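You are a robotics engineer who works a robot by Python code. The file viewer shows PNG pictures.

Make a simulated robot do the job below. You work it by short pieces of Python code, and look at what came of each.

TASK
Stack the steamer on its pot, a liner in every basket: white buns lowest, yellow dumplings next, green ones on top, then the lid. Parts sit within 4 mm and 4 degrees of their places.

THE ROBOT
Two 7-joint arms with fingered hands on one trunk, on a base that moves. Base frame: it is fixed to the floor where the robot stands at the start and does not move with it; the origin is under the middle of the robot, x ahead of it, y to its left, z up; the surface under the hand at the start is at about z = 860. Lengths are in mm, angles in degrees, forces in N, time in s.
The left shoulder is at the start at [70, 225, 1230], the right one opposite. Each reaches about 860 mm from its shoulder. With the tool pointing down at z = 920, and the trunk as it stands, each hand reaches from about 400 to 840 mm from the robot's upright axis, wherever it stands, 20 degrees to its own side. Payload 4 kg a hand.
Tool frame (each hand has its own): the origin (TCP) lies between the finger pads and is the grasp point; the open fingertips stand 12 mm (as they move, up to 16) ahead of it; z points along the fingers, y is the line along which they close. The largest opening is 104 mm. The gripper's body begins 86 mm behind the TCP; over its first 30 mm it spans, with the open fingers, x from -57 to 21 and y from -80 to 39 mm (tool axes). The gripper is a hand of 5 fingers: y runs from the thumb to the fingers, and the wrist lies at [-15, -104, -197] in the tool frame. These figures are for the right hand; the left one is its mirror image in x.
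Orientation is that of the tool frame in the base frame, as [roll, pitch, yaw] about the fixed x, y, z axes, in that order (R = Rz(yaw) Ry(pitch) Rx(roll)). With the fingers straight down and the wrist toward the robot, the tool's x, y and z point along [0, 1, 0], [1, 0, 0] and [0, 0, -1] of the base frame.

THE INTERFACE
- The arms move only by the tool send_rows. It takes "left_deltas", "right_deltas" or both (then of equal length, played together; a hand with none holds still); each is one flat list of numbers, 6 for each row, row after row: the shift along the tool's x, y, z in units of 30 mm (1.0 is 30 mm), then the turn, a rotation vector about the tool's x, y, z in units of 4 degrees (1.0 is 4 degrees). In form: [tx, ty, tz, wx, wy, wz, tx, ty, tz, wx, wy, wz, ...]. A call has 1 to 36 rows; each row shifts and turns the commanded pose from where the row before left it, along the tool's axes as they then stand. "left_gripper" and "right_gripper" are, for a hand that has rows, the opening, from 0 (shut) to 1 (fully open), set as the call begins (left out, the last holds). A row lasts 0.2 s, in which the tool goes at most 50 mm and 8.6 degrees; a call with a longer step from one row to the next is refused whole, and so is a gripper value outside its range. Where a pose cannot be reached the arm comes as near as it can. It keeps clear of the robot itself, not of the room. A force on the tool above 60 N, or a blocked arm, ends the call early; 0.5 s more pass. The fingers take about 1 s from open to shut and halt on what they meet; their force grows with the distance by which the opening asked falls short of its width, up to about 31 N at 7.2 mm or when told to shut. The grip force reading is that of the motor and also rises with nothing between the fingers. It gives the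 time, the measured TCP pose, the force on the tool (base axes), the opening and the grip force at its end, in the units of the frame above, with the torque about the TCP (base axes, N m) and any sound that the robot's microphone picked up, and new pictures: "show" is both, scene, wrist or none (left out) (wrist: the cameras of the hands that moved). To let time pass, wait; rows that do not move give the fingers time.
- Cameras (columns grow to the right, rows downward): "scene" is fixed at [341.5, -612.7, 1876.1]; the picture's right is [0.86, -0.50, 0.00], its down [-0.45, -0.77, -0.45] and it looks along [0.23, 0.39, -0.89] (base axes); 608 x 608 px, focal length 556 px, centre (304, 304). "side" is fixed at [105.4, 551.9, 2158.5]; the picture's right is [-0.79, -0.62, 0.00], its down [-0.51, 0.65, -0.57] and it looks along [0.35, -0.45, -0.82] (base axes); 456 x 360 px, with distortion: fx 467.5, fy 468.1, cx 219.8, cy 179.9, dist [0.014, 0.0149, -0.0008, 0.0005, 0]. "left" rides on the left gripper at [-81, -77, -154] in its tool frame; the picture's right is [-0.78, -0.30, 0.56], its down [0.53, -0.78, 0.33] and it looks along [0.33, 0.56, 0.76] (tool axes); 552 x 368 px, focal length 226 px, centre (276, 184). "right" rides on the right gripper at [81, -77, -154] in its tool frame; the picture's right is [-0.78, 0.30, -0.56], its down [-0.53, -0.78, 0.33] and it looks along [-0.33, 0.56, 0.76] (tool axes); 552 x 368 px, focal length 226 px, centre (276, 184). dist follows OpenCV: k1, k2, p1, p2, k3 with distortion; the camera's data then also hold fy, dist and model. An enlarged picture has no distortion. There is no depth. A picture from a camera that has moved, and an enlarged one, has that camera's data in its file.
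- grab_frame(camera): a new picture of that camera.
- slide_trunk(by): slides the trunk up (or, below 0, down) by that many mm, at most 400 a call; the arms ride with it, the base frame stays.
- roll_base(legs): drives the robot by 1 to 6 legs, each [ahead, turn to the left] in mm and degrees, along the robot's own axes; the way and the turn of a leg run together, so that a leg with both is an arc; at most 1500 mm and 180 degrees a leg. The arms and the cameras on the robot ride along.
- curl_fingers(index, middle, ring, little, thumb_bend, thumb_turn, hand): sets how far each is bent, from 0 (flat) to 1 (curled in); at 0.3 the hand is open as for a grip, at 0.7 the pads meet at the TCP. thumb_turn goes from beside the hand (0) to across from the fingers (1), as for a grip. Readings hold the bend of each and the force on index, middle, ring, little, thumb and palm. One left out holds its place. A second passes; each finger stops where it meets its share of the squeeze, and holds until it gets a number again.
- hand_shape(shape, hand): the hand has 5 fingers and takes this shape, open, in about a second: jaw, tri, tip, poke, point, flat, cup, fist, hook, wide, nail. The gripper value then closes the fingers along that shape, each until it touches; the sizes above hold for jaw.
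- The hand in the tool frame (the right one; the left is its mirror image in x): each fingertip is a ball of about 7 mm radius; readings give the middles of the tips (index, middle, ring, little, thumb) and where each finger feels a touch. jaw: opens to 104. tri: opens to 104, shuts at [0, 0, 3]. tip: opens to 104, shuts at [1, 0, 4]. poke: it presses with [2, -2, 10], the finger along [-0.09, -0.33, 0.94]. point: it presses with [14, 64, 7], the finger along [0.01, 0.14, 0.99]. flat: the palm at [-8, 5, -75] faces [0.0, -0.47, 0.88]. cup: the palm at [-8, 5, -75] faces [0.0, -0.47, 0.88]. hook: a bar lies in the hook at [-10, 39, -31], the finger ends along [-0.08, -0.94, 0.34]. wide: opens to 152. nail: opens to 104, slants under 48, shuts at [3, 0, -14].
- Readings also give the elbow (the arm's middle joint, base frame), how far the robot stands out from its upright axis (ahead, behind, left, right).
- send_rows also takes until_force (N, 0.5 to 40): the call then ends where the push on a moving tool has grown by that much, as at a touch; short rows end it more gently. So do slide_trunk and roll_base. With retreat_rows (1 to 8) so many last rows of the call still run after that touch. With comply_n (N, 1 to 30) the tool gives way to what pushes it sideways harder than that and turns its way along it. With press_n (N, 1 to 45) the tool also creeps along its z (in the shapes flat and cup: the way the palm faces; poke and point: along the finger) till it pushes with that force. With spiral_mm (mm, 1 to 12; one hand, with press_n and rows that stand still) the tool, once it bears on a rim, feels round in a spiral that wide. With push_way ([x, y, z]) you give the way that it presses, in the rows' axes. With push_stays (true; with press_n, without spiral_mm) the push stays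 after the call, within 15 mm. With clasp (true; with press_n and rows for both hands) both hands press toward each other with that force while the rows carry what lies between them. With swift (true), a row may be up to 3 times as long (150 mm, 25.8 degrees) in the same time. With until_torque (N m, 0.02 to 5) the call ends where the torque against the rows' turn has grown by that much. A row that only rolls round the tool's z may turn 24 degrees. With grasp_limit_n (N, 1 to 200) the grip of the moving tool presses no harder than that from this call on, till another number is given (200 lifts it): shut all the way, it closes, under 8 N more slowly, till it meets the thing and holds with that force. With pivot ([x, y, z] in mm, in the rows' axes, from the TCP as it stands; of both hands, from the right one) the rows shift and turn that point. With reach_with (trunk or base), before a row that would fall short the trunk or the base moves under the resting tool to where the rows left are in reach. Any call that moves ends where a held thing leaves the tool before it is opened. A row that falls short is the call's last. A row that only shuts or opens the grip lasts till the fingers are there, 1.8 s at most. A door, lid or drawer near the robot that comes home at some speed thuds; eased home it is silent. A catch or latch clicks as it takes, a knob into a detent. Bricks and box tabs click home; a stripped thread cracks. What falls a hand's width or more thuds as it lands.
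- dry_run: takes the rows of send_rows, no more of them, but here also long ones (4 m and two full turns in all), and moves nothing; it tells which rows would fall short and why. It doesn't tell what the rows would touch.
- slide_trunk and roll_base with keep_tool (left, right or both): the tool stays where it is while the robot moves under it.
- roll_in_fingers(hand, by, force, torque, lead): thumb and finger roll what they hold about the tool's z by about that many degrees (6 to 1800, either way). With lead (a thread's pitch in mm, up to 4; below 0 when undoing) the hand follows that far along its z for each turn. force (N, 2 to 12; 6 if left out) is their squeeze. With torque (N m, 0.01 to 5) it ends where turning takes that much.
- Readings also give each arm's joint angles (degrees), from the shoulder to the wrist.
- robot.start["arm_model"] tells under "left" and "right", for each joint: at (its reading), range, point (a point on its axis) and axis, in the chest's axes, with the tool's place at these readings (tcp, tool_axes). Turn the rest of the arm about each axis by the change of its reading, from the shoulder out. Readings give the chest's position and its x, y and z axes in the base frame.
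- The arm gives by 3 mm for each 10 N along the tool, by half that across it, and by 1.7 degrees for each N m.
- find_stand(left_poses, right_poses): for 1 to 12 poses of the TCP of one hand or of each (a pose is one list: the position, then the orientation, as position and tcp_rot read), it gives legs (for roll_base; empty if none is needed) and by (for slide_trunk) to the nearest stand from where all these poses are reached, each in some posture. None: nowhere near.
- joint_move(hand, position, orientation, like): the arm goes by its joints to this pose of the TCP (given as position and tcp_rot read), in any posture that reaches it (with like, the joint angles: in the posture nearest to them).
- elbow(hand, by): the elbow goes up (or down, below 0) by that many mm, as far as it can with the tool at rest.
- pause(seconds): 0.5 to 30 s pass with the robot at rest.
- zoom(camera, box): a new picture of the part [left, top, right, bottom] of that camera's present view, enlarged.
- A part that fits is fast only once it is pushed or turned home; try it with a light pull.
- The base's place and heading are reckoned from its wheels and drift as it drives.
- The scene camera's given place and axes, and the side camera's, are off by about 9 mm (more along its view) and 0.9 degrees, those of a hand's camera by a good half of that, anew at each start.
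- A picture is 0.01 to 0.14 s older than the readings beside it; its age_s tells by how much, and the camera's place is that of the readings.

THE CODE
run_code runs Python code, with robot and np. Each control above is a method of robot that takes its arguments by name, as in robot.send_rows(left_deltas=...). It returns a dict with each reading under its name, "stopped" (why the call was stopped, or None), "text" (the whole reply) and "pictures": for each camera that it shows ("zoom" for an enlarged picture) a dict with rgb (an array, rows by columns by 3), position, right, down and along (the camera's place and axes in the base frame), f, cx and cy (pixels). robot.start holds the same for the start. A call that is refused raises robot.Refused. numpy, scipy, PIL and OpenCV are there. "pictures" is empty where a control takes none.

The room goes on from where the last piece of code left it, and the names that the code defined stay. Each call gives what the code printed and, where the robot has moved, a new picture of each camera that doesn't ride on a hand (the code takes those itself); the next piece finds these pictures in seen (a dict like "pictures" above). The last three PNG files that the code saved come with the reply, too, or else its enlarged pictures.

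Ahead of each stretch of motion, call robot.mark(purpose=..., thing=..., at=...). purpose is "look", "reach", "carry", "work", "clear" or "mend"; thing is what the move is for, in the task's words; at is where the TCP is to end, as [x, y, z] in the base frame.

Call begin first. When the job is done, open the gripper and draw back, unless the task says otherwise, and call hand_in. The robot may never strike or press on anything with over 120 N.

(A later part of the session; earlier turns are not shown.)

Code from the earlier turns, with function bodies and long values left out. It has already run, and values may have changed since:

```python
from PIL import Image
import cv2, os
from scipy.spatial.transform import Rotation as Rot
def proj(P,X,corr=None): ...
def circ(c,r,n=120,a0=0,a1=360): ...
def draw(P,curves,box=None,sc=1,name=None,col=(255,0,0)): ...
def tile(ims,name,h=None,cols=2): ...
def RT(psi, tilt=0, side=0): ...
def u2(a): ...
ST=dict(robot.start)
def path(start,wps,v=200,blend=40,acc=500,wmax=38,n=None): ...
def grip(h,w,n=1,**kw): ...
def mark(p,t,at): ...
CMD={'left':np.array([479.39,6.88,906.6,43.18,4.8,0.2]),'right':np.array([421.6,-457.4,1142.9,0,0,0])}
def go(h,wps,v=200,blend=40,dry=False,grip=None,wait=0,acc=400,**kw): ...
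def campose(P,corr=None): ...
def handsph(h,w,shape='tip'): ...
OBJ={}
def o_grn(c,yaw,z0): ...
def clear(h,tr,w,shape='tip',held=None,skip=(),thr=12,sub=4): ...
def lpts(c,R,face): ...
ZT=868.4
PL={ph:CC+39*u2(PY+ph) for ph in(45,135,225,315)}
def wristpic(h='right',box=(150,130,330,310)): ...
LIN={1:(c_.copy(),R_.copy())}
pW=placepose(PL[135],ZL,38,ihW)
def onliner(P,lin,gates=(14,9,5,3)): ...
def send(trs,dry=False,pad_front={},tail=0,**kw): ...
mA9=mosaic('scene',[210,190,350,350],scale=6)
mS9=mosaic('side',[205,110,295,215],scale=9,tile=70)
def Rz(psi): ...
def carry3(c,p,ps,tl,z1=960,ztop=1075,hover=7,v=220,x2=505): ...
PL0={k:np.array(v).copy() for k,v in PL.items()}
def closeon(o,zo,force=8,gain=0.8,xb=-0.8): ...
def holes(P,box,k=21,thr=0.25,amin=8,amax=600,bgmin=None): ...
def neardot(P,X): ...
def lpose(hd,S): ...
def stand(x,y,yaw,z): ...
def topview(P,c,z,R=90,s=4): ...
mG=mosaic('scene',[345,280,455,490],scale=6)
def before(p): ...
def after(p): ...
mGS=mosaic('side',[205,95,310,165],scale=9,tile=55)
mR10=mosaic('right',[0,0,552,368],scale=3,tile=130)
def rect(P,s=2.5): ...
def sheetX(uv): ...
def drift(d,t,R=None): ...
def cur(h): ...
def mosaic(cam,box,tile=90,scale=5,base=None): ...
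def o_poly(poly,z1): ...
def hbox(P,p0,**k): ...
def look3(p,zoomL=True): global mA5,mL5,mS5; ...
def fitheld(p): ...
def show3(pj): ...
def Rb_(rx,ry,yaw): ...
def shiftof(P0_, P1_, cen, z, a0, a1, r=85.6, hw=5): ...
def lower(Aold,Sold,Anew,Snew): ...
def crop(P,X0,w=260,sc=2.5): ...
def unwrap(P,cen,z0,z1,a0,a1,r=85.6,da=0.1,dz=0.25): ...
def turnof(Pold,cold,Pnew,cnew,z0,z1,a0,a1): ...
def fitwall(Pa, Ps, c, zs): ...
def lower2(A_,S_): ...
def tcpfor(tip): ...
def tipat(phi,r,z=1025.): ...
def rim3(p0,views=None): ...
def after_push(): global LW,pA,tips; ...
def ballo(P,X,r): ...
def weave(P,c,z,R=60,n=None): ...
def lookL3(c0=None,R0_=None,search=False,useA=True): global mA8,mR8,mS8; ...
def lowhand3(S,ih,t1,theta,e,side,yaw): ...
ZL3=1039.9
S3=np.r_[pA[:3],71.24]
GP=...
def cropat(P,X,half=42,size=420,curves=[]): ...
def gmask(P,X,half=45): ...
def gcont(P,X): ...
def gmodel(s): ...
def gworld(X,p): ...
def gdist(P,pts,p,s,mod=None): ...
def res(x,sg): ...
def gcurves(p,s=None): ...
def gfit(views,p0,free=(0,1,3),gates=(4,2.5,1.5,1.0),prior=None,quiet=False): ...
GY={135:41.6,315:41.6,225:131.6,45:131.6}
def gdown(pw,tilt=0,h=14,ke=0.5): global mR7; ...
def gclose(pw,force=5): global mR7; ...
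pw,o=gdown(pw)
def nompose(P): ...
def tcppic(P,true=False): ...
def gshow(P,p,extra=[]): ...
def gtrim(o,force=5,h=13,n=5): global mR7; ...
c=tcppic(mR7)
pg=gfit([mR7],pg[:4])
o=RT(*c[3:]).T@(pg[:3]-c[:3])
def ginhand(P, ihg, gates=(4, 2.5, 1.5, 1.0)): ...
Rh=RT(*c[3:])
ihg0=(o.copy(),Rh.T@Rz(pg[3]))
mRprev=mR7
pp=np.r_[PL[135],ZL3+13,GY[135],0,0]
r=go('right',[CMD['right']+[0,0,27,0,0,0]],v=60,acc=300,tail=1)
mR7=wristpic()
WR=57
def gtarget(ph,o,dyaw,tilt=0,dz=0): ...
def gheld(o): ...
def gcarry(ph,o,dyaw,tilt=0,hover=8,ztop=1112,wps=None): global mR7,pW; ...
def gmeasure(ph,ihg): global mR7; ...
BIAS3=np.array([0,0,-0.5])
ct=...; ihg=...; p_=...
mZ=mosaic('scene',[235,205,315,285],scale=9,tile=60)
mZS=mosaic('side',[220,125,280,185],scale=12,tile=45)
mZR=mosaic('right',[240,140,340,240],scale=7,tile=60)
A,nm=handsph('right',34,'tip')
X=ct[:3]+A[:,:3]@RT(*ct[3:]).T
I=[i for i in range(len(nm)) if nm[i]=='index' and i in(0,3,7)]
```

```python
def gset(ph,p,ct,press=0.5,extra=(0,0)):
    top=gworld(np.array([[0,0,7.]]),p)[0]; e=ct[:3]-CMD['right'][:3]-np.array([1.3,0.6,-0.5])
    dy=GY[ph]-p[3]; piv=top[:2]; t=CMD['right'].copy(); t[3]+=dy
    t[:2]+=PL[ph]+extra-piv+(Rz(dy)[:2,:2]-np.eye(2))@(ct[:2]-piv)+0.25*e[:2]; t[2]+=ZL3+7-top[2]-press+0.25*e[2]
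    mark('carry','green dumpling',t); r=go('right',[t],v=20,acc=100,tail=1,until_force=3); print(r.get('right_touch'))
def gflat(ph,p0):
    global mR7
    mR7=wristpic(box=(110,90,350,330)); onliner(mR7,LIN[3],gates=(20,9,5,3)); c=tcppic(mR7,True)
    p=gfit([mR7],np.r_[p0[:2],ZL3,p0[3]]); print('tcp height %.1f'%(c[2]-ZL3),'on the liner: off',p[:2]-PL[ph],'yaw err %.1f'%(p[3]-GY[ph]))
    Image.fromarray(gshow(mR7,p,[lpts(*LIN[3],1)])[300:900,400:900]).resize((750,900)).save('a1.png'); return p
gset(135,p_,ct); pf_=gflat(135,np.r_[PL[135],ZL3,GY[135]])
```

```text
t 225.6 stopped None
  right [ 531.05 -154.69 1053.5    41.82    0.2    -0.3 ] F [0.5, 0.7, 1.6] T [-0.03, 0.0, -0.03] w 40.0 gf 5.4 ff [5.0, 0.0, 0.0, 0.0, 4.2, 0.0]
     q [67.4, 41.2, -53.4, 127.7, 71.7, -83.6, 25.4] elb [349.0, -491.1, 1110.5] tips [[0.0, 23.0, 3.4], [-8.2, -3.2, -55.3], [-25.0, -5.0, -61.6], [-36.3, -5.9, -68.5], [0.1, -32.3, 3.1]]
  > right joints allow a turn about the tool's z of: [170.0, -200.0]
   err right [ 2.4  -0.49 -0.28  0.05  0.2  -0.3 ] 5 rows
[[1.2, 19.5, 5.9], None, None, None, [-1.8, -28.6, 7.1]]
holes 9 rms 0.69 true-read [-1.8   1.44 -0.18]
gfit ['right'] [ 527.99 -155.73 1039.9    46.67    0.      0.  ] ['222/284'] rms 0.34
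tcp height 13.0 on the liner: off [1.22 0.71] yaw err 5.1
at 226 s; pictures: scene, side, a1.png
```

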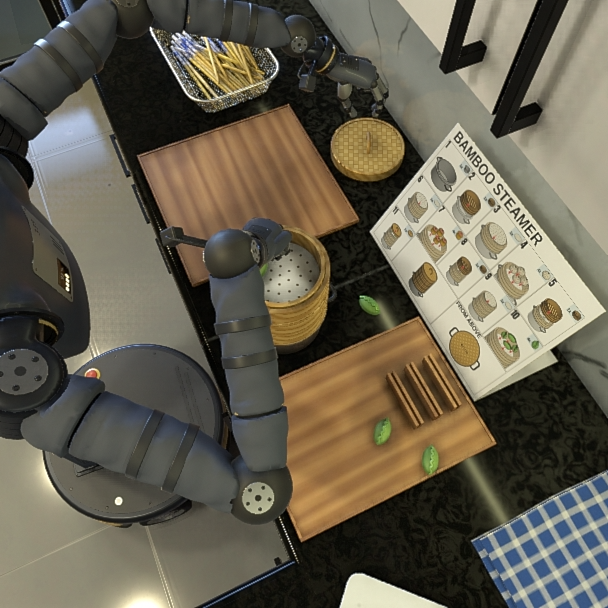

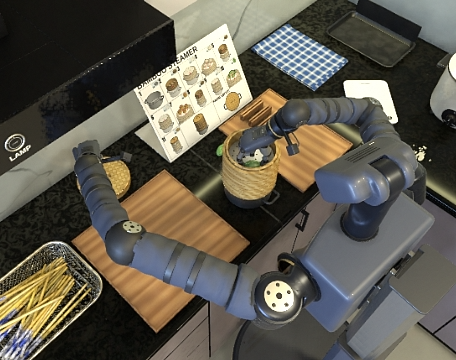

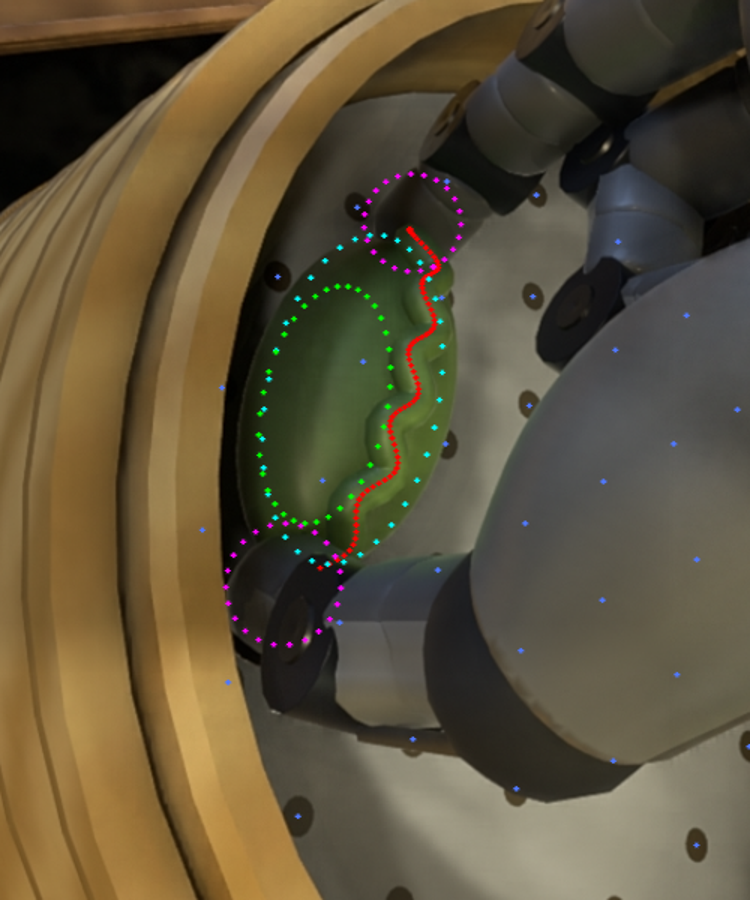

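```python
from scipy.optimize import minimize
from scipy.ndimage import map_coordinates
def gprep(P,X):
    t,R=campose(P); k=P['f']/((X-t)@R[:,2]); a=P['rgb'].astype(np.float32)+2
    L_=cv2.GaussianBlur(np.log(a[...,1]),(0,0),max(0.7,0.28*k)); ab=cv2.GaussianBlur(a,(0,0),1.2)
    kr=1.0 if P['cam']!='left' else 1.12
    m=((ab[...,1]>1.1*kr*ab[...,0])&(ab[...,1]>1.25*ab[...,2])).astype(np.float32); return L_,cv2.GaussianBlur(m,(0,0),1.0),k
def ridgepts(s):
    u=np.linspace(-.86,.86,120); return np.c_[25*u,s[0]*np.sin(s[1]*u),s[2]-s[3]*np.abs(u)**s[4]]
def rscore(P,pre,p,s):
    L_,m,k=pre; q=proj(P,gworld(ridgepts(s),p)); t=np.gradient(q,axis=0); t/=np.linalg.norm(t,axis=1)[:,None]; n=np.c_[t[:,1],-t[:,0]]*k
    f=lambda I,z:map_coordinates(I,[z[:,1]-.5,z[:,0]-.5],order=1,mode='nearest'); w=s[5]
    sc_=0
    for sg in (1,-1):
        o=q+sg*w*n; sc_=sc_+np.clip(f(L_,q+sg*0.45*w*n)-f(L_,o),-.4,.4)*f(m,o)
    return np.mean(sc_*f(m,q))
RS=np.array([1.45,15.7,21.6,11,3.0,2.3])
CAL=[(mG,GP[2]),(mGS,GP[2]),(mG,GP[3]),(mGS,GP[3]),(mG,GP[1]),(mGS,GP[1]),(mRprev,pg)]
PRE=[gprep(P,p[:3]) for P,p in CAL]
s=minimize(lambda s:-sum(rscore(P,pr,p,s) for (P,p),pr in zip(CAL,PRE)),RS,method='Nelder-Mead',options=dict(initial_simplex=np.vstack([RS,RS+np.diag([.2,.5,.7,1,.4,.3])]),maxfev=700)); RS=s.x; print(RS,s.fun/len(CAL))
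def rfit(views,p0,span=2.5,quiet=False,yspan=5):
    pre=[gprep(P,p0[:3]) for P in views]; p0=np.array(p0[:4],float)
    f=lambda x:-sum(rscore(P,pr,p0+[x[0],x[1],0,x[2]],RS) for P,pr in zip(views,pre))/len(views)
    G_=[(f(x),x) for x in np.array(np.meshgrid(*[np.arange(-span,span+.1,1.25)]*2,np.arange(-yspan,yspan+.1,2.5))).reshape(3,-1).T]; G_.sort(key=lambda a:a[0])
    b=min((minimize(f,x,method='Nelder-Mead',options=dict(initial_simplex=np.vstack([x,x+np.diag([.5,.5,1.5])]),xatol=.03,fatol=1e-5)) for _,x in G_[:3]),key=lambda r:r.fun)
    p=p0+[b.x[0],b.x[1],0,b.x[2]]
    if not quiet: print('rfit',[P['cam'] for P in views],p,'d',b.x,'score %.3f'%-b.fun)
    return p
for P,p in CAL: rfit([P],p)
for P in (mG,mGS,mR10): rfit([P],GP[0])
pr_=rfit([mR7],np.r_[PL[135],ZL3,GY[135]]); print(pr_[:2]-PL[135],pr_[3]-GY[135])
mZS=mosaic('side',[220,125,280,185],scale=12,tile=45); ps_=rfit([mZS],pr_)
tile([cropat(P,p[:3]+[0,0,12],curves=[gworld(ridgepts(RS)[::2],p),gcurves(p)[1]],size=600) for P,p in ((mR7,pr_),(mZS,ps_),(mRprev,pg))],'a1.png',cols=3)
```

```text
[ 1.14 15.67 23.28  8.77  2.01  2.69] -0.48595779282706125
rfit ['scene'] [ 593.27 -481.24  868.4    35.51] d [-0.06  0.18  0.26] score 0.579
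rfit ['side'] [ 592.96 -481.88  868.4    35.  ] d [-0.37 -0.46 -0.25] score 0.411
rfit ['scene'] [ 638.01 -567.2   868.4    49.65] d [ 0.04  0.48 -0.42] score 0.588
rfit ['side'] [ 637.86 -568.02  868.4    49.  ] d [-0.11 -0.33 -1.07] score 0.550
rfit ['scene'] [ 622.75 -407.62  868.4    49.62] d [-0.2   0.16  0.15] score 0.616
rfit ['side'] [ 622.42 -408.22  868.4    49.67] d [-0.53 -0.44  0.2 ] score 0.507
rfit ['right'] [ 621.19 -412.26  868.4    52.83] d [-0.41  0.41  2.03] score 0.402
rfit ['scene'] [ 717.57 -253.05  861.    104.79] d [-1.05  0.29  3.43] score 0.590
rfit ['side'] [ 717.71 -253.25  861.    103.74] d [-0.91  0.08  2.38] score 0.519
rfit ['right'] [ 717.97 -253.77  861.    104.58] d [-0.66 -0.43  3.23] score 0.496
rfit ['right'] [ 526.86 -156.65 1039.9    43.85] d [ 0.09 -0.21  2.25] score 0.398
[ 0.09 -0.21] 2.253236873765168
rfit ['side'] [ 526.58 -156.48 1039.9    43.57] d [-0.28  0.17 -0.28] score 0.445
at 226 s; pictures: a1.png
```

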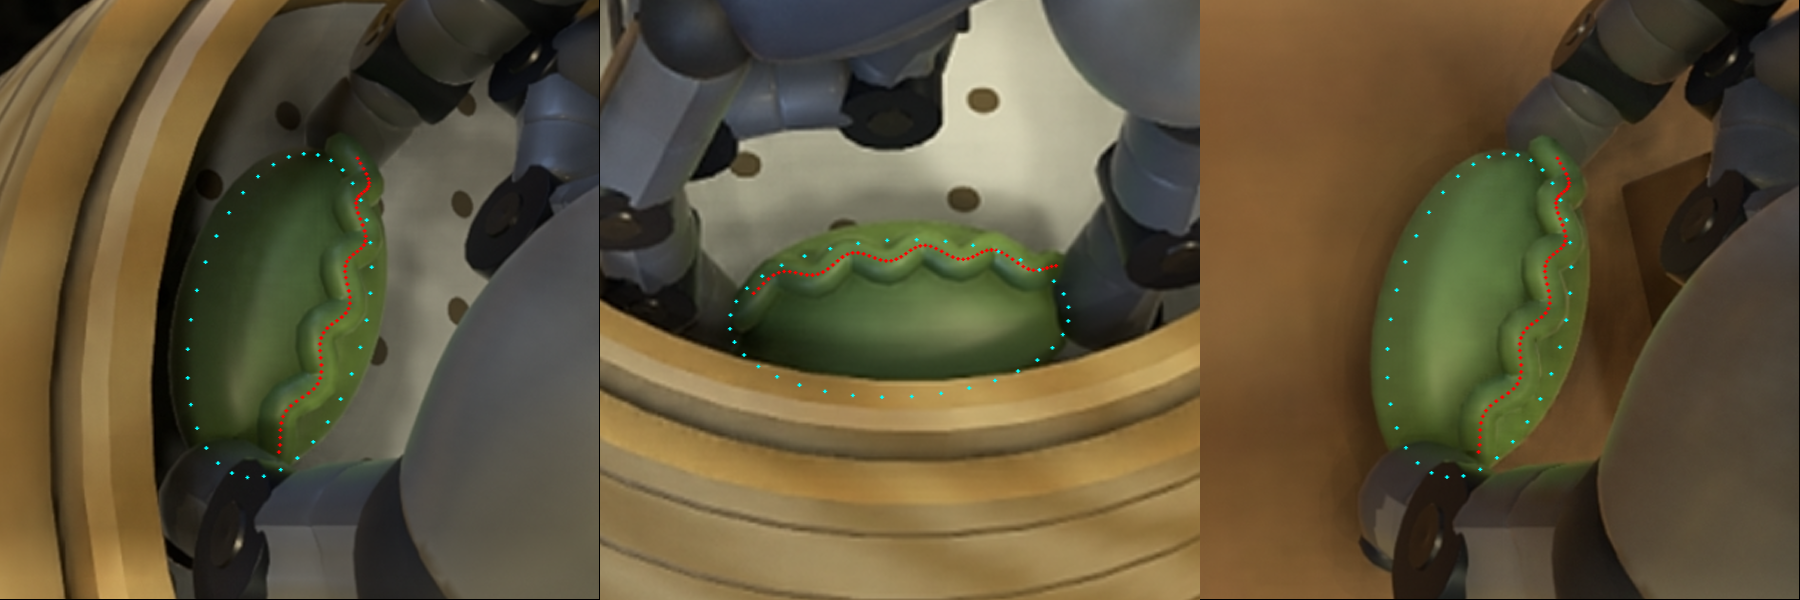

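```python
def gturn(p,dy,dxy=(0,0),dz=0.3):
    c=tcppic(mR7,True); t=CMD['right'].copy(); t[3]+=dy; t[:2]+=(Rz(dy)[:2,:2]-np.eye(2))@(c[:2]-p[:2])+dxy; t[2]+=dz
    mark('carry','green dumpling',t); return go('right',[t],v=15,acc=100)
gturn(pr_,-2.0)
GP[0]=np.array([717.7,-253.2,861,104.4]); GP[2]=np.array([593.2,-481.4,ZT,35.3]); GP[3]=np.array([638,-567.6,ZT,49.5]); OBJ['G0']=o_grn(GP[0][:2],GP[0][3],861)
def gfetch(ph,i,tilt=0,wps=None,zin=None):
    global mR7,pw
    OBJ['g%d'%ph]=o_grn(PL[ph],GY[ph],ZL3); c=CMD['right']
    g=np.r_[GP[i][:2]+[-0.8,-0.2],GP[i][2]+13,GP[i][3],tilt,0]; hv=g+[0,0,19,0,0,0]
    up=path(c,[np.r_[c[:2],1108,c[3:]]],130,0,420)
    tr=path(c,[np.r_[c[:2],1112,c[3:]]]+(wps or [np.r_[g[:2]+(c-g)[:2]*0.15,1108,g[3:]+(c-g)[3:]*.2]])+[np.r_[g[:2],zin or g[2]+85,g[3:]],hv+[0,0,10,0,0,0],hv],v=[130]+[230]*(1+len(wps or [0]))+[150,50],blend=[20]+[45]*len(wps or [0])+[15,4,0],acc=420)
    clear('right',np.vstack([tr[3:],g]),62,thr=10,skip=['table'])
    d=send({'right':np.vstack([tr,g])},dry=True)
    if 'every row' not in d['text']: return
    mark('clear','green dumpling',tr[3]); grip('right',WR)
    mark('reach','green dumpling',g); r=send({'right':tr})
    mR7=wristpic(); pw=gfit([mR7],GP[i]); rfit([mR7],pw); c=tcppic(mR7); print('offset',RT(*c[3:]).T@(pw[:3]-c[:3]),'tcp-cmd',c-CMD['right'])
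    return pw
def gcheck(phs):
    global mA9,mS9
    mA9=mosaic('scene',[215,205,345,335],scale=7); mS9=mosaic('side',[210,115,295,195],scale=10,tile=55); cv=[]; out={}
    for ph in phs:
        p0=np.r_[PL[ph],ZL3,GY[ph]]; a=rfit([mA9],p0,quiet=True); s_=rfit([mS9],p0,quiet=True); j=rfit([mA9,mS9],p0,quiet=True); out[ph]=j
        print(ph,'from the pot-based place',j[:2]-PL0[ph],'yaw err %.1f'%(j[3]-GY[ph]+0.8),'(scene %.1f side %.1f)'%(a[3]-GY[ph]+.8,s_[3]-GY[ph]+.8),a[:2]-s_[:2]); cv+=[np.vstack([gworld(ridgepts(RS)[::3],j),gcurves(j)[1]])]
    tile([draw(mA9,cv,[70,120,850,850]),draw(mS9,cv,[90,110,770,740])],'a2.png'); return out
gfetch(135,2); Image.fromarray(gshow(mR7,pw)).save('a1.png'); GR=gcheck([135])
```

```text
t 226.8 stopped None
  right [ 529.55 -154.49 1053.2    39.82    0.2    -0.3 ] F [0.2, 0.3, 1.0] T [-0.01, 0.01, -0.03] w 39.8 gf 5.2 ff [4.3, 0.0, 0.1, 0.0, 4.0, 0.0]
     q [67.5, 41.1, -53.5, 128.4, 70.5, -84.2, 28.0] elb [350.2, -488.4, 1110.2] tips [[0.0, 23.0, 3.4], [-8.2, -3.2, -55.3], [-25.0, -5.0, -61.6], [-36.3, -5.9, -68.5], [0.1, -32.3, 3.1]]
  > right joints allow a turn about the tool's z of: [170.0, -200.0]
   err right [ 0.74 -0.18 -0.88  0.05  0.2  -0.3 ] 5 rows
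clear right : G2~index 3.2@14.0/14
17 rows: every row is in reach
t 228.2 stopped None
  right [ 530.35 -154.79 1053.3    39.62    0.3    -0.1 ] F [-0.5, -0.2, 0.0] T [-0.02, -0.03, 0.03] w 57.7 gf 0.0 ff [0.0, 0.0, 0.1, 0.1, 0.0, 0.0]
     q [67.4, 41.1, -53.5, 128.3, 70.4, -84.2, 28.0] elb [349.9, -486.7, 1107.7] tips [[-0.2, 35.6, 3.8], [-8.1, -3.1, -47.8], [-25.2, -5.7, -56.9], [-37.4, -6.1, -63.5], [-0.2, -35.9, 2.9]]
  > right joints allow a turn about the tool's z of: [170.0, -200.0]
t 231.9 stopped None
  right [ 593.66 -481.79  898.7    35.21    0.1    -0.1 ] F [0.2, -0.2, -0.5] T [-0.03, -0.04, 0.0] w 57.7 gf 0.0 ff [0.0, 0.0, 0.0, 0.1, 0.1, 0.1]
     q [41.9, 65.2, -42.5, 87.0, 93.0, -60.1, -37.4] elb [207.9, -551.1, 1098.8] tips [[-0.2, 35.6, 3.8], [-8.1, -3.1, -47.8], [-24.7, -5.8, -54.7], [-36.4, -7.9, -61.8], [-0.2, -35.9, 2.9]]
  > right joints allow a turn about the tool's z of: [190.0, -130.0]
   err right [ 1.26 -0.19 -1.7  -0.09  0.1  -0.1 ] 16 rows
gfit ['right'] [ 593.21 -483.08  868.4    34.37    0.      0.  ] ['255/282'] rms 0.45
rfit ['right'] [ 593.2  -482.23  868.4    35.92] d [-0.    0.85  1.55] score 0.365
offset [-1.15 -1.04 29.77] tcp-cmd [ 0.88  0.16 -2.23 -0.05  0.06 -0.27]
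135 from the pot-based place [0.28 0.1 ] yaw err 2.6 (scene 2.1 side 2.6) [0.44 0.21]
at 232 s; pictures: scene, side, a1.png, a2.png
```

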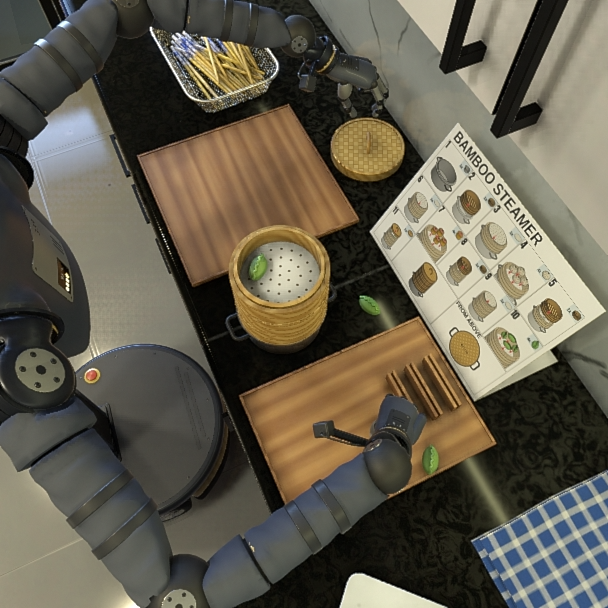

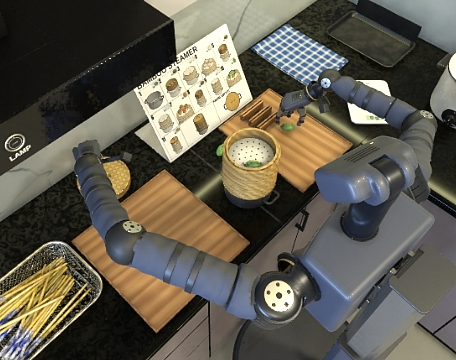

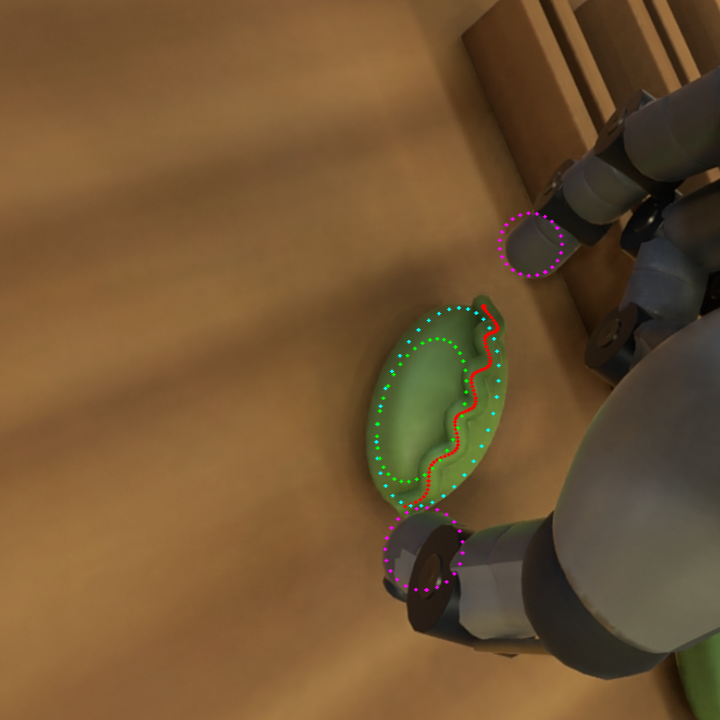

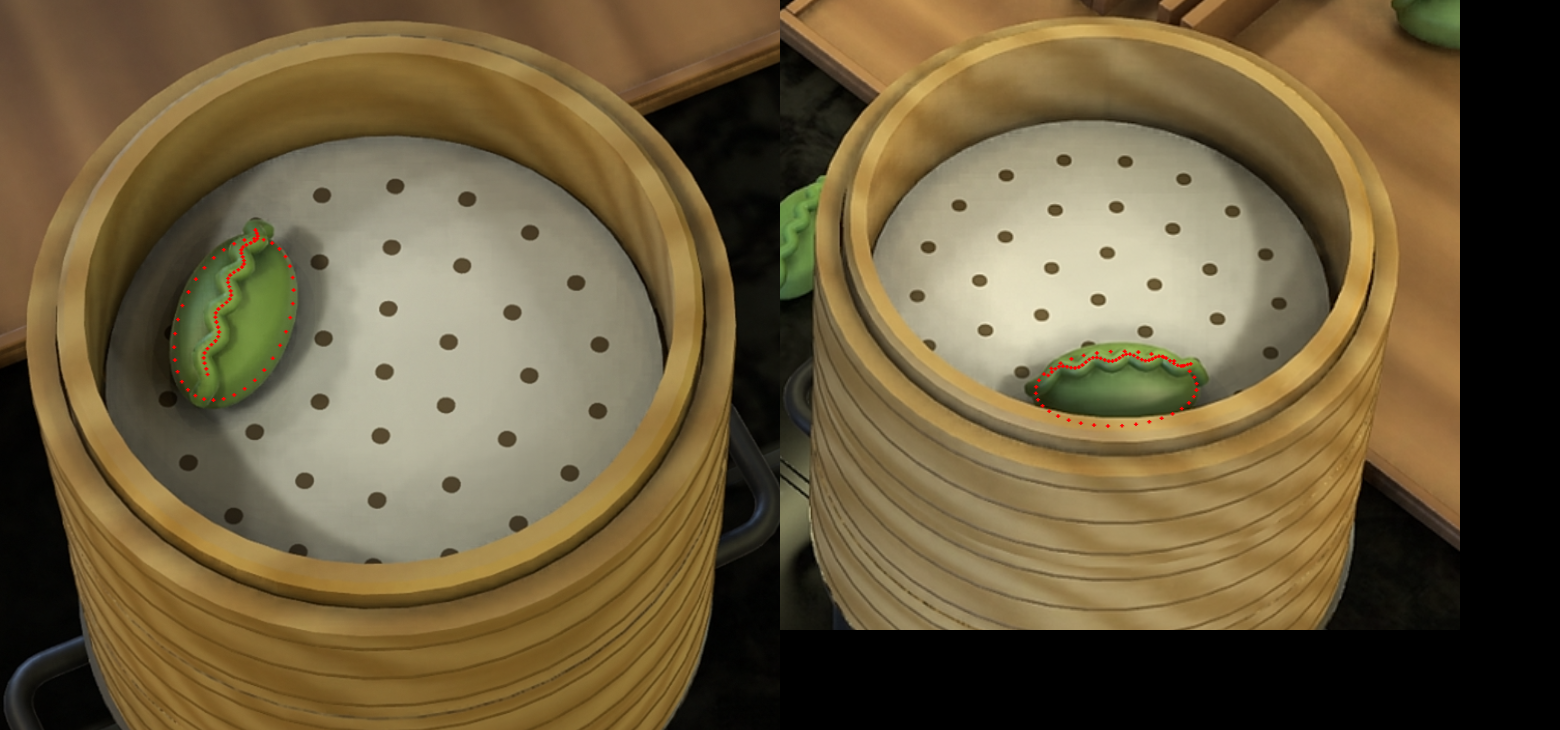

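```python
def gdown(pw,tilt=0,h=12.4,ke=0.35):
    global mR7
    c=tcppic(mR7); cz=0.5*(c[2]+cur('right')[2]); R=RT(pw[3],tilt,0); e=np.r_[c[:2],cz]-CMD['right'][:3]-np.array([1.5,0,-0.4])
    want=pw[:3]+[0,0,h]-R@np.array([-0.7,0.3,0]); t=CMD['right'].copy(); t[:3]+=want-np.r_[c[:2],cz]+ke*e; t[3]+=pw[3]-c[3]
    mark('reach','green dumpling',t)
    r=go('right',[t],v=24,acc=150,tail=1,until_force=2.5)
    mR7=wristpic(); pw=gpose(mR7,pw); c=tcppic(mR7); o=RT(*c[3:]).T@(pw[:3]-c[:3]); print('offset',o,'by reading %.1f'%(cur('right')[2]-pw[2]),'yaw',pw[3]-c[3])
    Image.fromarray(gshow(mR7,pw)).save('a1.png'); return pw,o
def gpose(P,p0):
    a=gfit([P],p0[:4],quiet=True)[:4]; b=rfit([P],a,span=1.25,yspan=2.5,quiet=True); b[3]-=1.2; print('   outline',a,'ridge',b); return 0.5*(a+b)
def gclose(pw,force=6):
    global mR7,ihg
    r=grip('right',0,n=5,grasp_limit_n=force); print(r.get('right_touch'))
    mR7=wristpic(); c=tcppic(mR7); pg=gpose(mR7,pw-np.r_[2*u2(pw[3]),0,0]); Rh=RT(*c[3:]); o=Rh.T@(pg[:3]-c[:3]); print('offset',o,'yaw',pg[3]-c[3]); ihg=(o,Rh.T@Rz(pg[3]))
    Image.fromarray(gshow(mR7,pg)).save('a2.png'); return pg,o
pw=gpose(mR7,pw); pw,o=gdown(pw)
if abs(o[0]+0.7)<1.5 and abs(o[1])<2.5 and 10.5<0.5*(o[2]+cur('right')[2]-pw[2])<13.3: pg,o=gclose(pw)
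```

```text
outline [ 593.21 -483.08  868.4    34.37] ridge [ 593.2  -482.23  868.4    34.72]
t 233.3 stopped None
  right [ 593.06 -481.39  881.4    34.72    0.1    -0.3 ] F [-0.8, -0.9, 0.5] T [-0.01, -0.02, -0.02] w 57.7 gf 0.1 ff [0.0, 0.0, 0.0, 0.0, 0.0, 0.1]
     q [40.1, 64.4, -42.7, 85.9, 92.6, -58.0, -38.4] elb [203.2, -549.6, 1089.9] tips [[-0.2, 35.6, 3.8], [-8.1, -3.1, -47.8], [-24.7, -5.8, -54.7], [-36.4, -7.9, -61.8], [-0.2, -35.9, 2.9]]
  > right joints allow a turn about the tool's z of: [190.0, -130.0]
   err right [ 1.6   0.96 -0.82  0.12  0.1  -0.3 ] 6 rows
   outline [ 594.35 -483.36  868.4    34.77] ridge [ 594.15 -482.41  868.4    35.68]
offset [-0.35  0.51 12.42] by reading 13.0 yaw 0.43820184514262905
t 235.0 stopped None
  right [ 593.16 -481.59  881.8    34.72    0.1    -0.3 ] F [-0.1, 0.1, 0.4] T [0.0, 0.0, 0.02] w 42.8 gf 5.0 ff [4.1, 0.0, 0.0, 0.0, 4.2, 0.1]
     q [40.2, 64.4, -42.7, 85.9, 92.6, -58.1, -38.4] elb [205.2, -545.9, 1089.8] tips [[-1.1, 28.0, 4.3], [-8.1, -3.1, -53.6], [-24.3, -7.2, -61.4], [-35.9, -7.7, -67.2], [-0.2, -30.2, 2.7]]
  > right joints allow a turn about the tool's z of: [190.0, -130.0]
[[1.0, 24.3, 5.9], None, None, None, [0.5, -24.9, 6.4]]
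   outline [ 593.11 -484.1   868.4    35.92] ridge [ 593.06 -482.99  868.4    37.16]
offset [-0.01 -0.74 12.87] yaw 1.7951276522098283
at 235 s; pictures: scene, side, a1.png, a2.png
```

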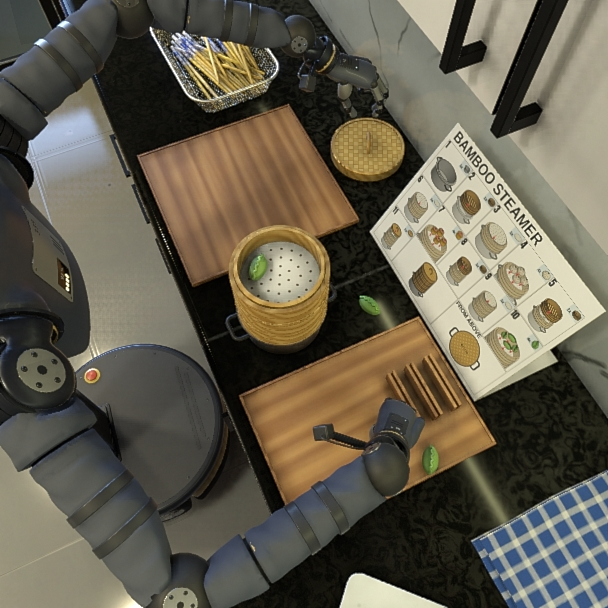

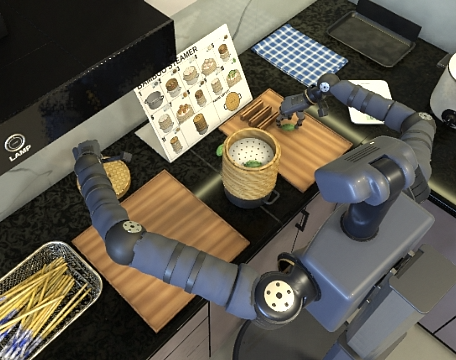

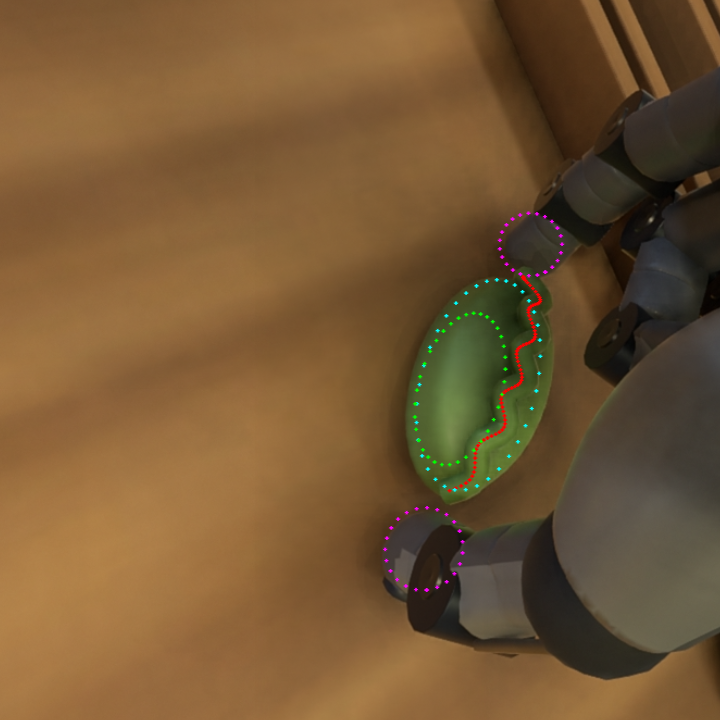

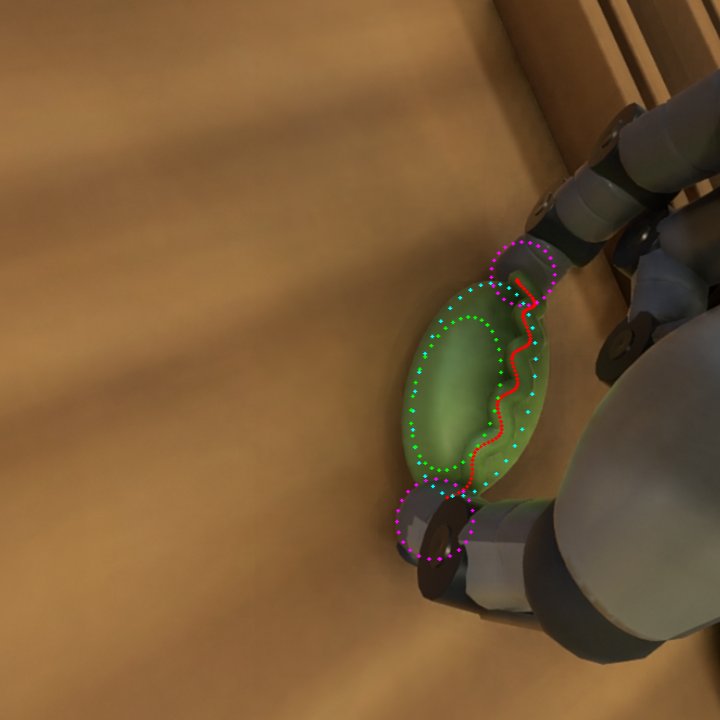

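```python
BIAS3=np.array([1.0,1.2,-1.0]); OBJ.pop('G2')
def gmeasure(ph,ihg):
    global mR7
    mR7=wristpic(box=(110,90,350,330)); onliner(mR7,LIN[3],gates=(20,9,4,2.5)); c=tcppic(mR7,True); print('true tcp',c,'minus cmd',c-CMD['right'])
    Rh=RT(*c[3:]); X=c[:3]+Rh@ihg[0]; Rw=Rh@ihg[1]; p0=np.r_[X,np.degrees(np.arctan2(Rw[1,0],Rw[0,0]))]
    a=gfit([mR7],p0)[:4]; b=rfit([mR7],p0,span=3.75); print('as gripped',p0,' ridge-outline across %.1f'%((b-a)[:2]@u2(p0[3]+90)))
    p=p0.copy(); p[:2]=0.5*(a[:2]+p0[:2]); p[3]=np.mean([p0[3],a[3],b[3]-1.0])+0.4
    print('centre - place',p[:2]-PL[ph],'height %.1f'%(p[2]-ZL3),'yaw err %.1f'%(p[3]-GY[ph]))
    Image.fromarray(gshow(mR7,a,[lpts(*LIN[3],1)])).save('a1.png'); return np.r_[p,0,0],c
def gmask(P,X,half=45):
    q=proj(P,np.atleast_2d(X))[0]; w=1.6*half*P['f']/np.linalg.norm(X-campose(P)[0]); H_,W_=P['rgb'].shape[:2]
    b=[int(max(0,q[0]-w)),int(max(0,q[1]-w)),int(min(W_,q[0]+w)),int(min(H_,q[1]+w))]
    a=cv2.GaussianBlur(P['rgb'][b[1]:b[3],b[0]:b[2]].astype(np.float32),(0,0),0.8)+1; r,g,bl_=a[...,0],a[...,1],a[...,2]
    m=((g-r>0.10*g+0.5)&(g/bl_>1.3)&(g>11)).astype(np.uint8); m=cv2.morphologyEx(m,cv2.MORPH_OPEN,np.ones((3,3),np.uint8)); m=cv2.morphologyEx(m,cv2.MORPH_CLOSE,np.ones((5,5),np.uint8))
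    n,lab,st,cen=cv2.connectedComponentsWithStats(m)
    cand=[i for i in range(1,n) if st[i,4]>600]
    i=min(cand,key=lambda i:np.linalg.norm(cen[i]+b[:2]-q)); return (lab==i).astype(np.uint8),b
if min(ST['right_finger forces'][0],ST['right_finger forces'][4])>3 and gcarry(315,o+[-0.3,-0.7,0],2.3): p_,ct=gmeasure(315,ihg)
```

```text
clear right : S3~thumb 9.0@16.0/16
clear right : S3~thumb 4.9@0.0/1
17 rows: every row is in reach
t 238.7 stopped None
  right [ 579.56 -217.17 1061.9    39.11    0.1    -0.1 ] F [0.2, 0.4, 0.2] T [0.02, 0.01, -0.01] w 42.3 gf 5.3 ff [3.7, 0.0, 0.0, 0.0, 3.8, 0.0]
     q [67.5, 45.8, -49.8, 117.0, 76.5, -81.8, 13.6] elb [332.0, -505.9, 1113.9] tips [[-1.1, 28.0, 4.3], [-8.2, -2.7, -55.3], [-25.5, -5.0, -63.7], [-36.7, -6.6, -68.1], [-0.2, -30.2, 2.7]]
  > right joints allow a turn about the tool's z of: [180.0, -180.0]
   err right [ 1.91 -1.63  0.13 -0.19  0.1  -0.1 ] 17 rows
[[0.7, 23.9, 6.4], None, None, None, [-0.7, -24.7, 5.9]]
holes 22 rms 0.22 true-read [-1.32  2.31 -0.43]
true tcp [ 578.96 -215.26 1060.97   39.2     0.11   -0.21] minus cmd [ 1.32  0.27 -0.79 -0.1   0.11 -0.21]
gfit ['right'] [ 578.59 -215.4  1048.11   39.89    0.      0.  ] ['259/298'] rms 0.35
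rfit ['right'] [ 578.34 -215.17 1048.11   42.2 ] d [-0.1   0.59  1.21] score 0.528
as gripped [ 578.45 -215.76 1048.11   40.99]  ridge-outline across 0.3
centre - place [ 0.78 -0.09] height 8.2 yaw err -0.5
at 239 s; pictures: scene, side, a1.png
```

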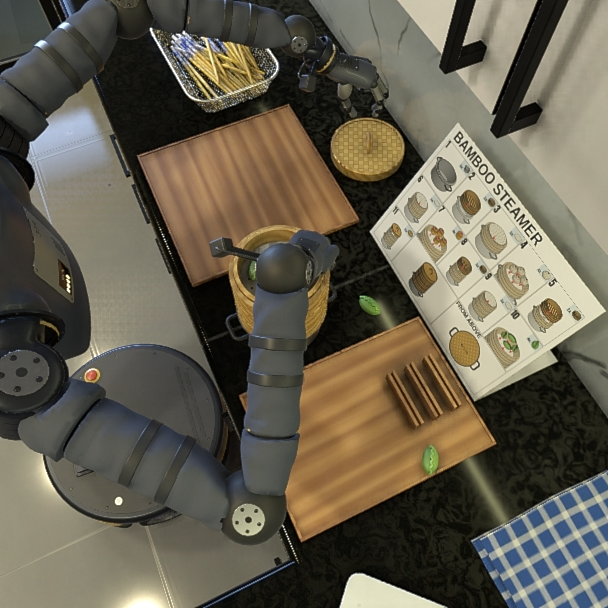

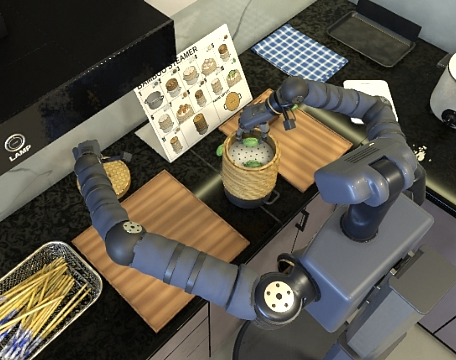

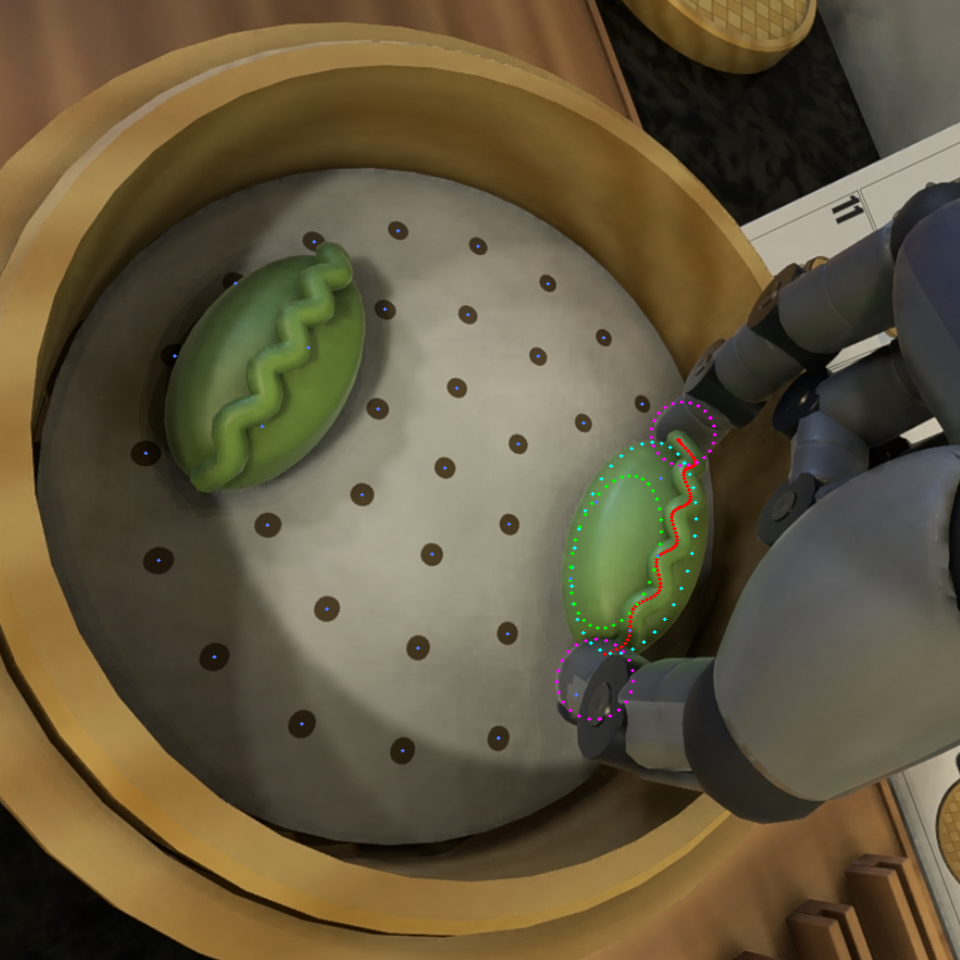

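```python
gfit([mR7],GR[135]); rfit([mR7],GR[135]); gfit([mA9],GR[135])
p_[3]=GY[315]
gset(315,p_,ct)
def gflat(ph):
    global mR7,mZS
    mR7=wristpic(box=(110,90,350,330)); onliner(mR7,LIN[3],gates=(20,9,4,2.5)); c=tcppic(mR7,True); p0=np.r_[PL[ph],ZL3,GY[ph]]
    a=gfit([mR7],p0)[:4]; b=rfit([mR7],p0); mZS=mosaic('side',[220,120,285,185],scale=12,tile=45); s_=rfit([mZS],p0); mZA=mosaic('scene',[230,220,330,320],scale=8,tile=60); rfit([mZA],p0)
    p=0.5*(a+b); print('tcp height %.1f'%(c[2]-ZL3),'on the liner: off',p[:2]-PL[ph],'yaw err vs pot %.1f'%(p[3]-GY[ph]+.8))
    tile([cropat(P,p[:3]+[0,0,12],curves=[gworld(ridgepts(RS)[::2],p),gcurves(p)[1]],size=560) for P in (mR7,mZS,mZA)],'a1.png',cols=3); return p
pf_=gflat(315)
```

```text
gfit ['right'] [ 526.08 -156.91 1039.9    43.74    0.      0.  ] ['296/314'] rms 0.41
rfit ['right'] [ 526.08 -156.48 1039.9    44.07] d [-0.1   0.31  0.71] score 0.594
gfit ['scene'] [ 526.24 -156.95 1039.9    44.09    0.      0.  ] ['222/222'] rms 0.20
t 239.9 stopped None
  right [ 577.36 -216.96 1052.5    39.12    0.1    -0.2 ] F [-0.6, 0.3, 0.4] T [-0.01, -0.02, 0.01] w 42.3 gf 4.7 ff [4.0, 0.0, 0.0, 0.0, 4.1, 0.1]
     q [66.2, 46.3, -50.1, 117.8, 75.6, -80.8, 13.7] elb [326.4, -505.4, 1112.1] tips [[-1.1, 28.0, 4.3], [-8.2, -2.7, -55.3], [-25.5, -5.0, -63.7], [-36.7, -6.6, -68.1], [1.0, -30.1, 2.7]]
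  > right joints allow a turn about the tool's z of: [180.0, -180.0]
   err right [ 0.49 -1.44 -0.49 -0.18  0.1  -0.2 ] 5 rows
[[0.9, 24.9, 6.2], None, None, None, [2.4, -25.1, 5.9]]
holes 22 rms 0.22 true-read [-1.14  2.18 -0.47]
gfit ['right'] [ 575.18 -214.44 1039.9    38.35    0.      0.  ] ['258/295'] rms 0.31
rfit ['right'] [ 574.98 -214.31 1039.9    41.08] d [-2.75  1.18 -0.52] score 0.592
rfit ['side'] [ 574.87 -214.46 1039.9    39.55] d [-2.87  1.02 -2.05] score 0.612
rfit ['scene'] [ 575.23 -217.98 1039.9    36.6 ] d [-2.5 -2.5 -5. ] score 0.000
tcp height 12.0 on the liner: off [-2.65  1.11] yaw err vs pot -1.1
at 240 s; pictures: scene, side, a1.png
```

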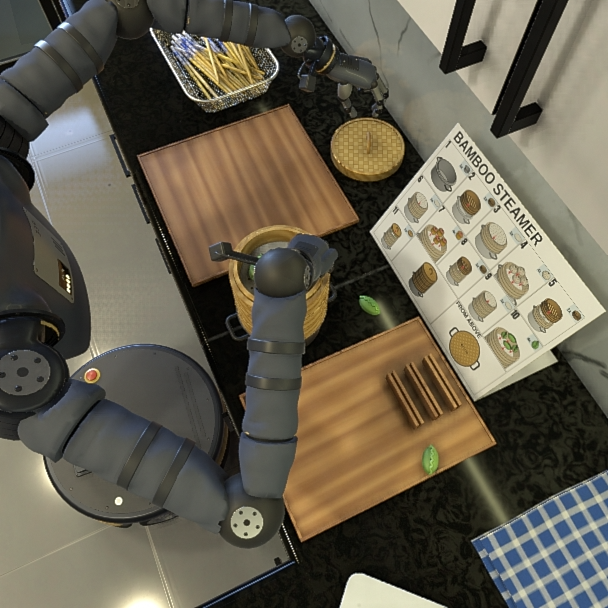

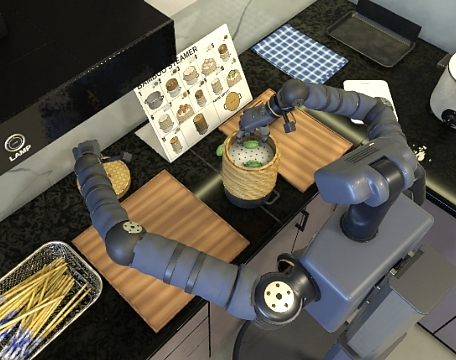

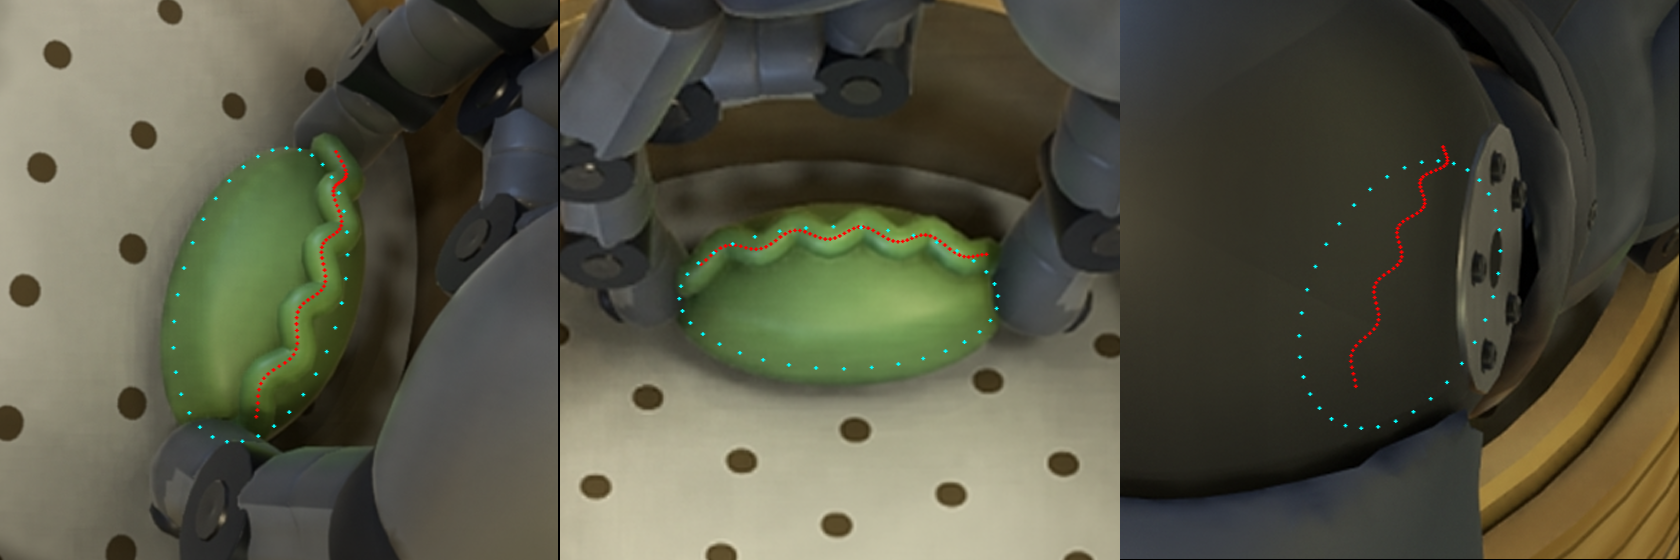

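```python
gturn(pf_,1.3,dxy=np.array([2.6,-1.0]),dz=0.4); pf_=gflat(315)
```

```text
t 240.9 stopped None
  right [ 578.96 -217.67 1051.7    40.21    0.1    -0.1 ] F [-0.1, 0.5, 0.7] T [0.01, 0.0, 0.0] w 42.2 gf 4.7 ff [4.2, 0.1, 0.1, 0.0, 4.1, 0.0]
     q [66.2, 46.2, -50.0, 117.0, 76.5, -80.6, 11.9] elb [326.4, -505.4, 1112.1] tips [[-1.1, 28.0, 4.3], [-8.2, -2.7, -55.3], [-25.5, -5.0, -63.7], [-36.7, -6.6, -68.1], [0.3, -29.7, 3.4]]
  > right joints allow a turn about the tool's z of: [180.0, -180.0]
   err right [-0.52 -1.18 -1.69 -0.39  0.1  -0.1 ] 4 rows
holes 22 rms 0.22 true-read [-0.51  1.39  0.85]
gfit ['right'] [ 577.36 -215.27 1039.9    41.29    0.      0.  ] ['258/304'] rms 0.33
rfit ['right'] [ 577.17 -215.14 1039.9    43.76] d [-0.56  0.34  2.16] score 0.608
rfit ['side'] [ 576.91 -215.24 1039.9    42.83] d [-0.82  0.24  1.23] score 0.629
rfit ['scene'] [ 575.23 -217.98 1039.9    36.6 ] d [-2.5 -2.5 -5. ] score 0.000
tcp height 12.0 on the liner: off [-0.47  0.28] yaw err vs pot 1.7
at 241 s; pictures: scene, side, a1.png
```

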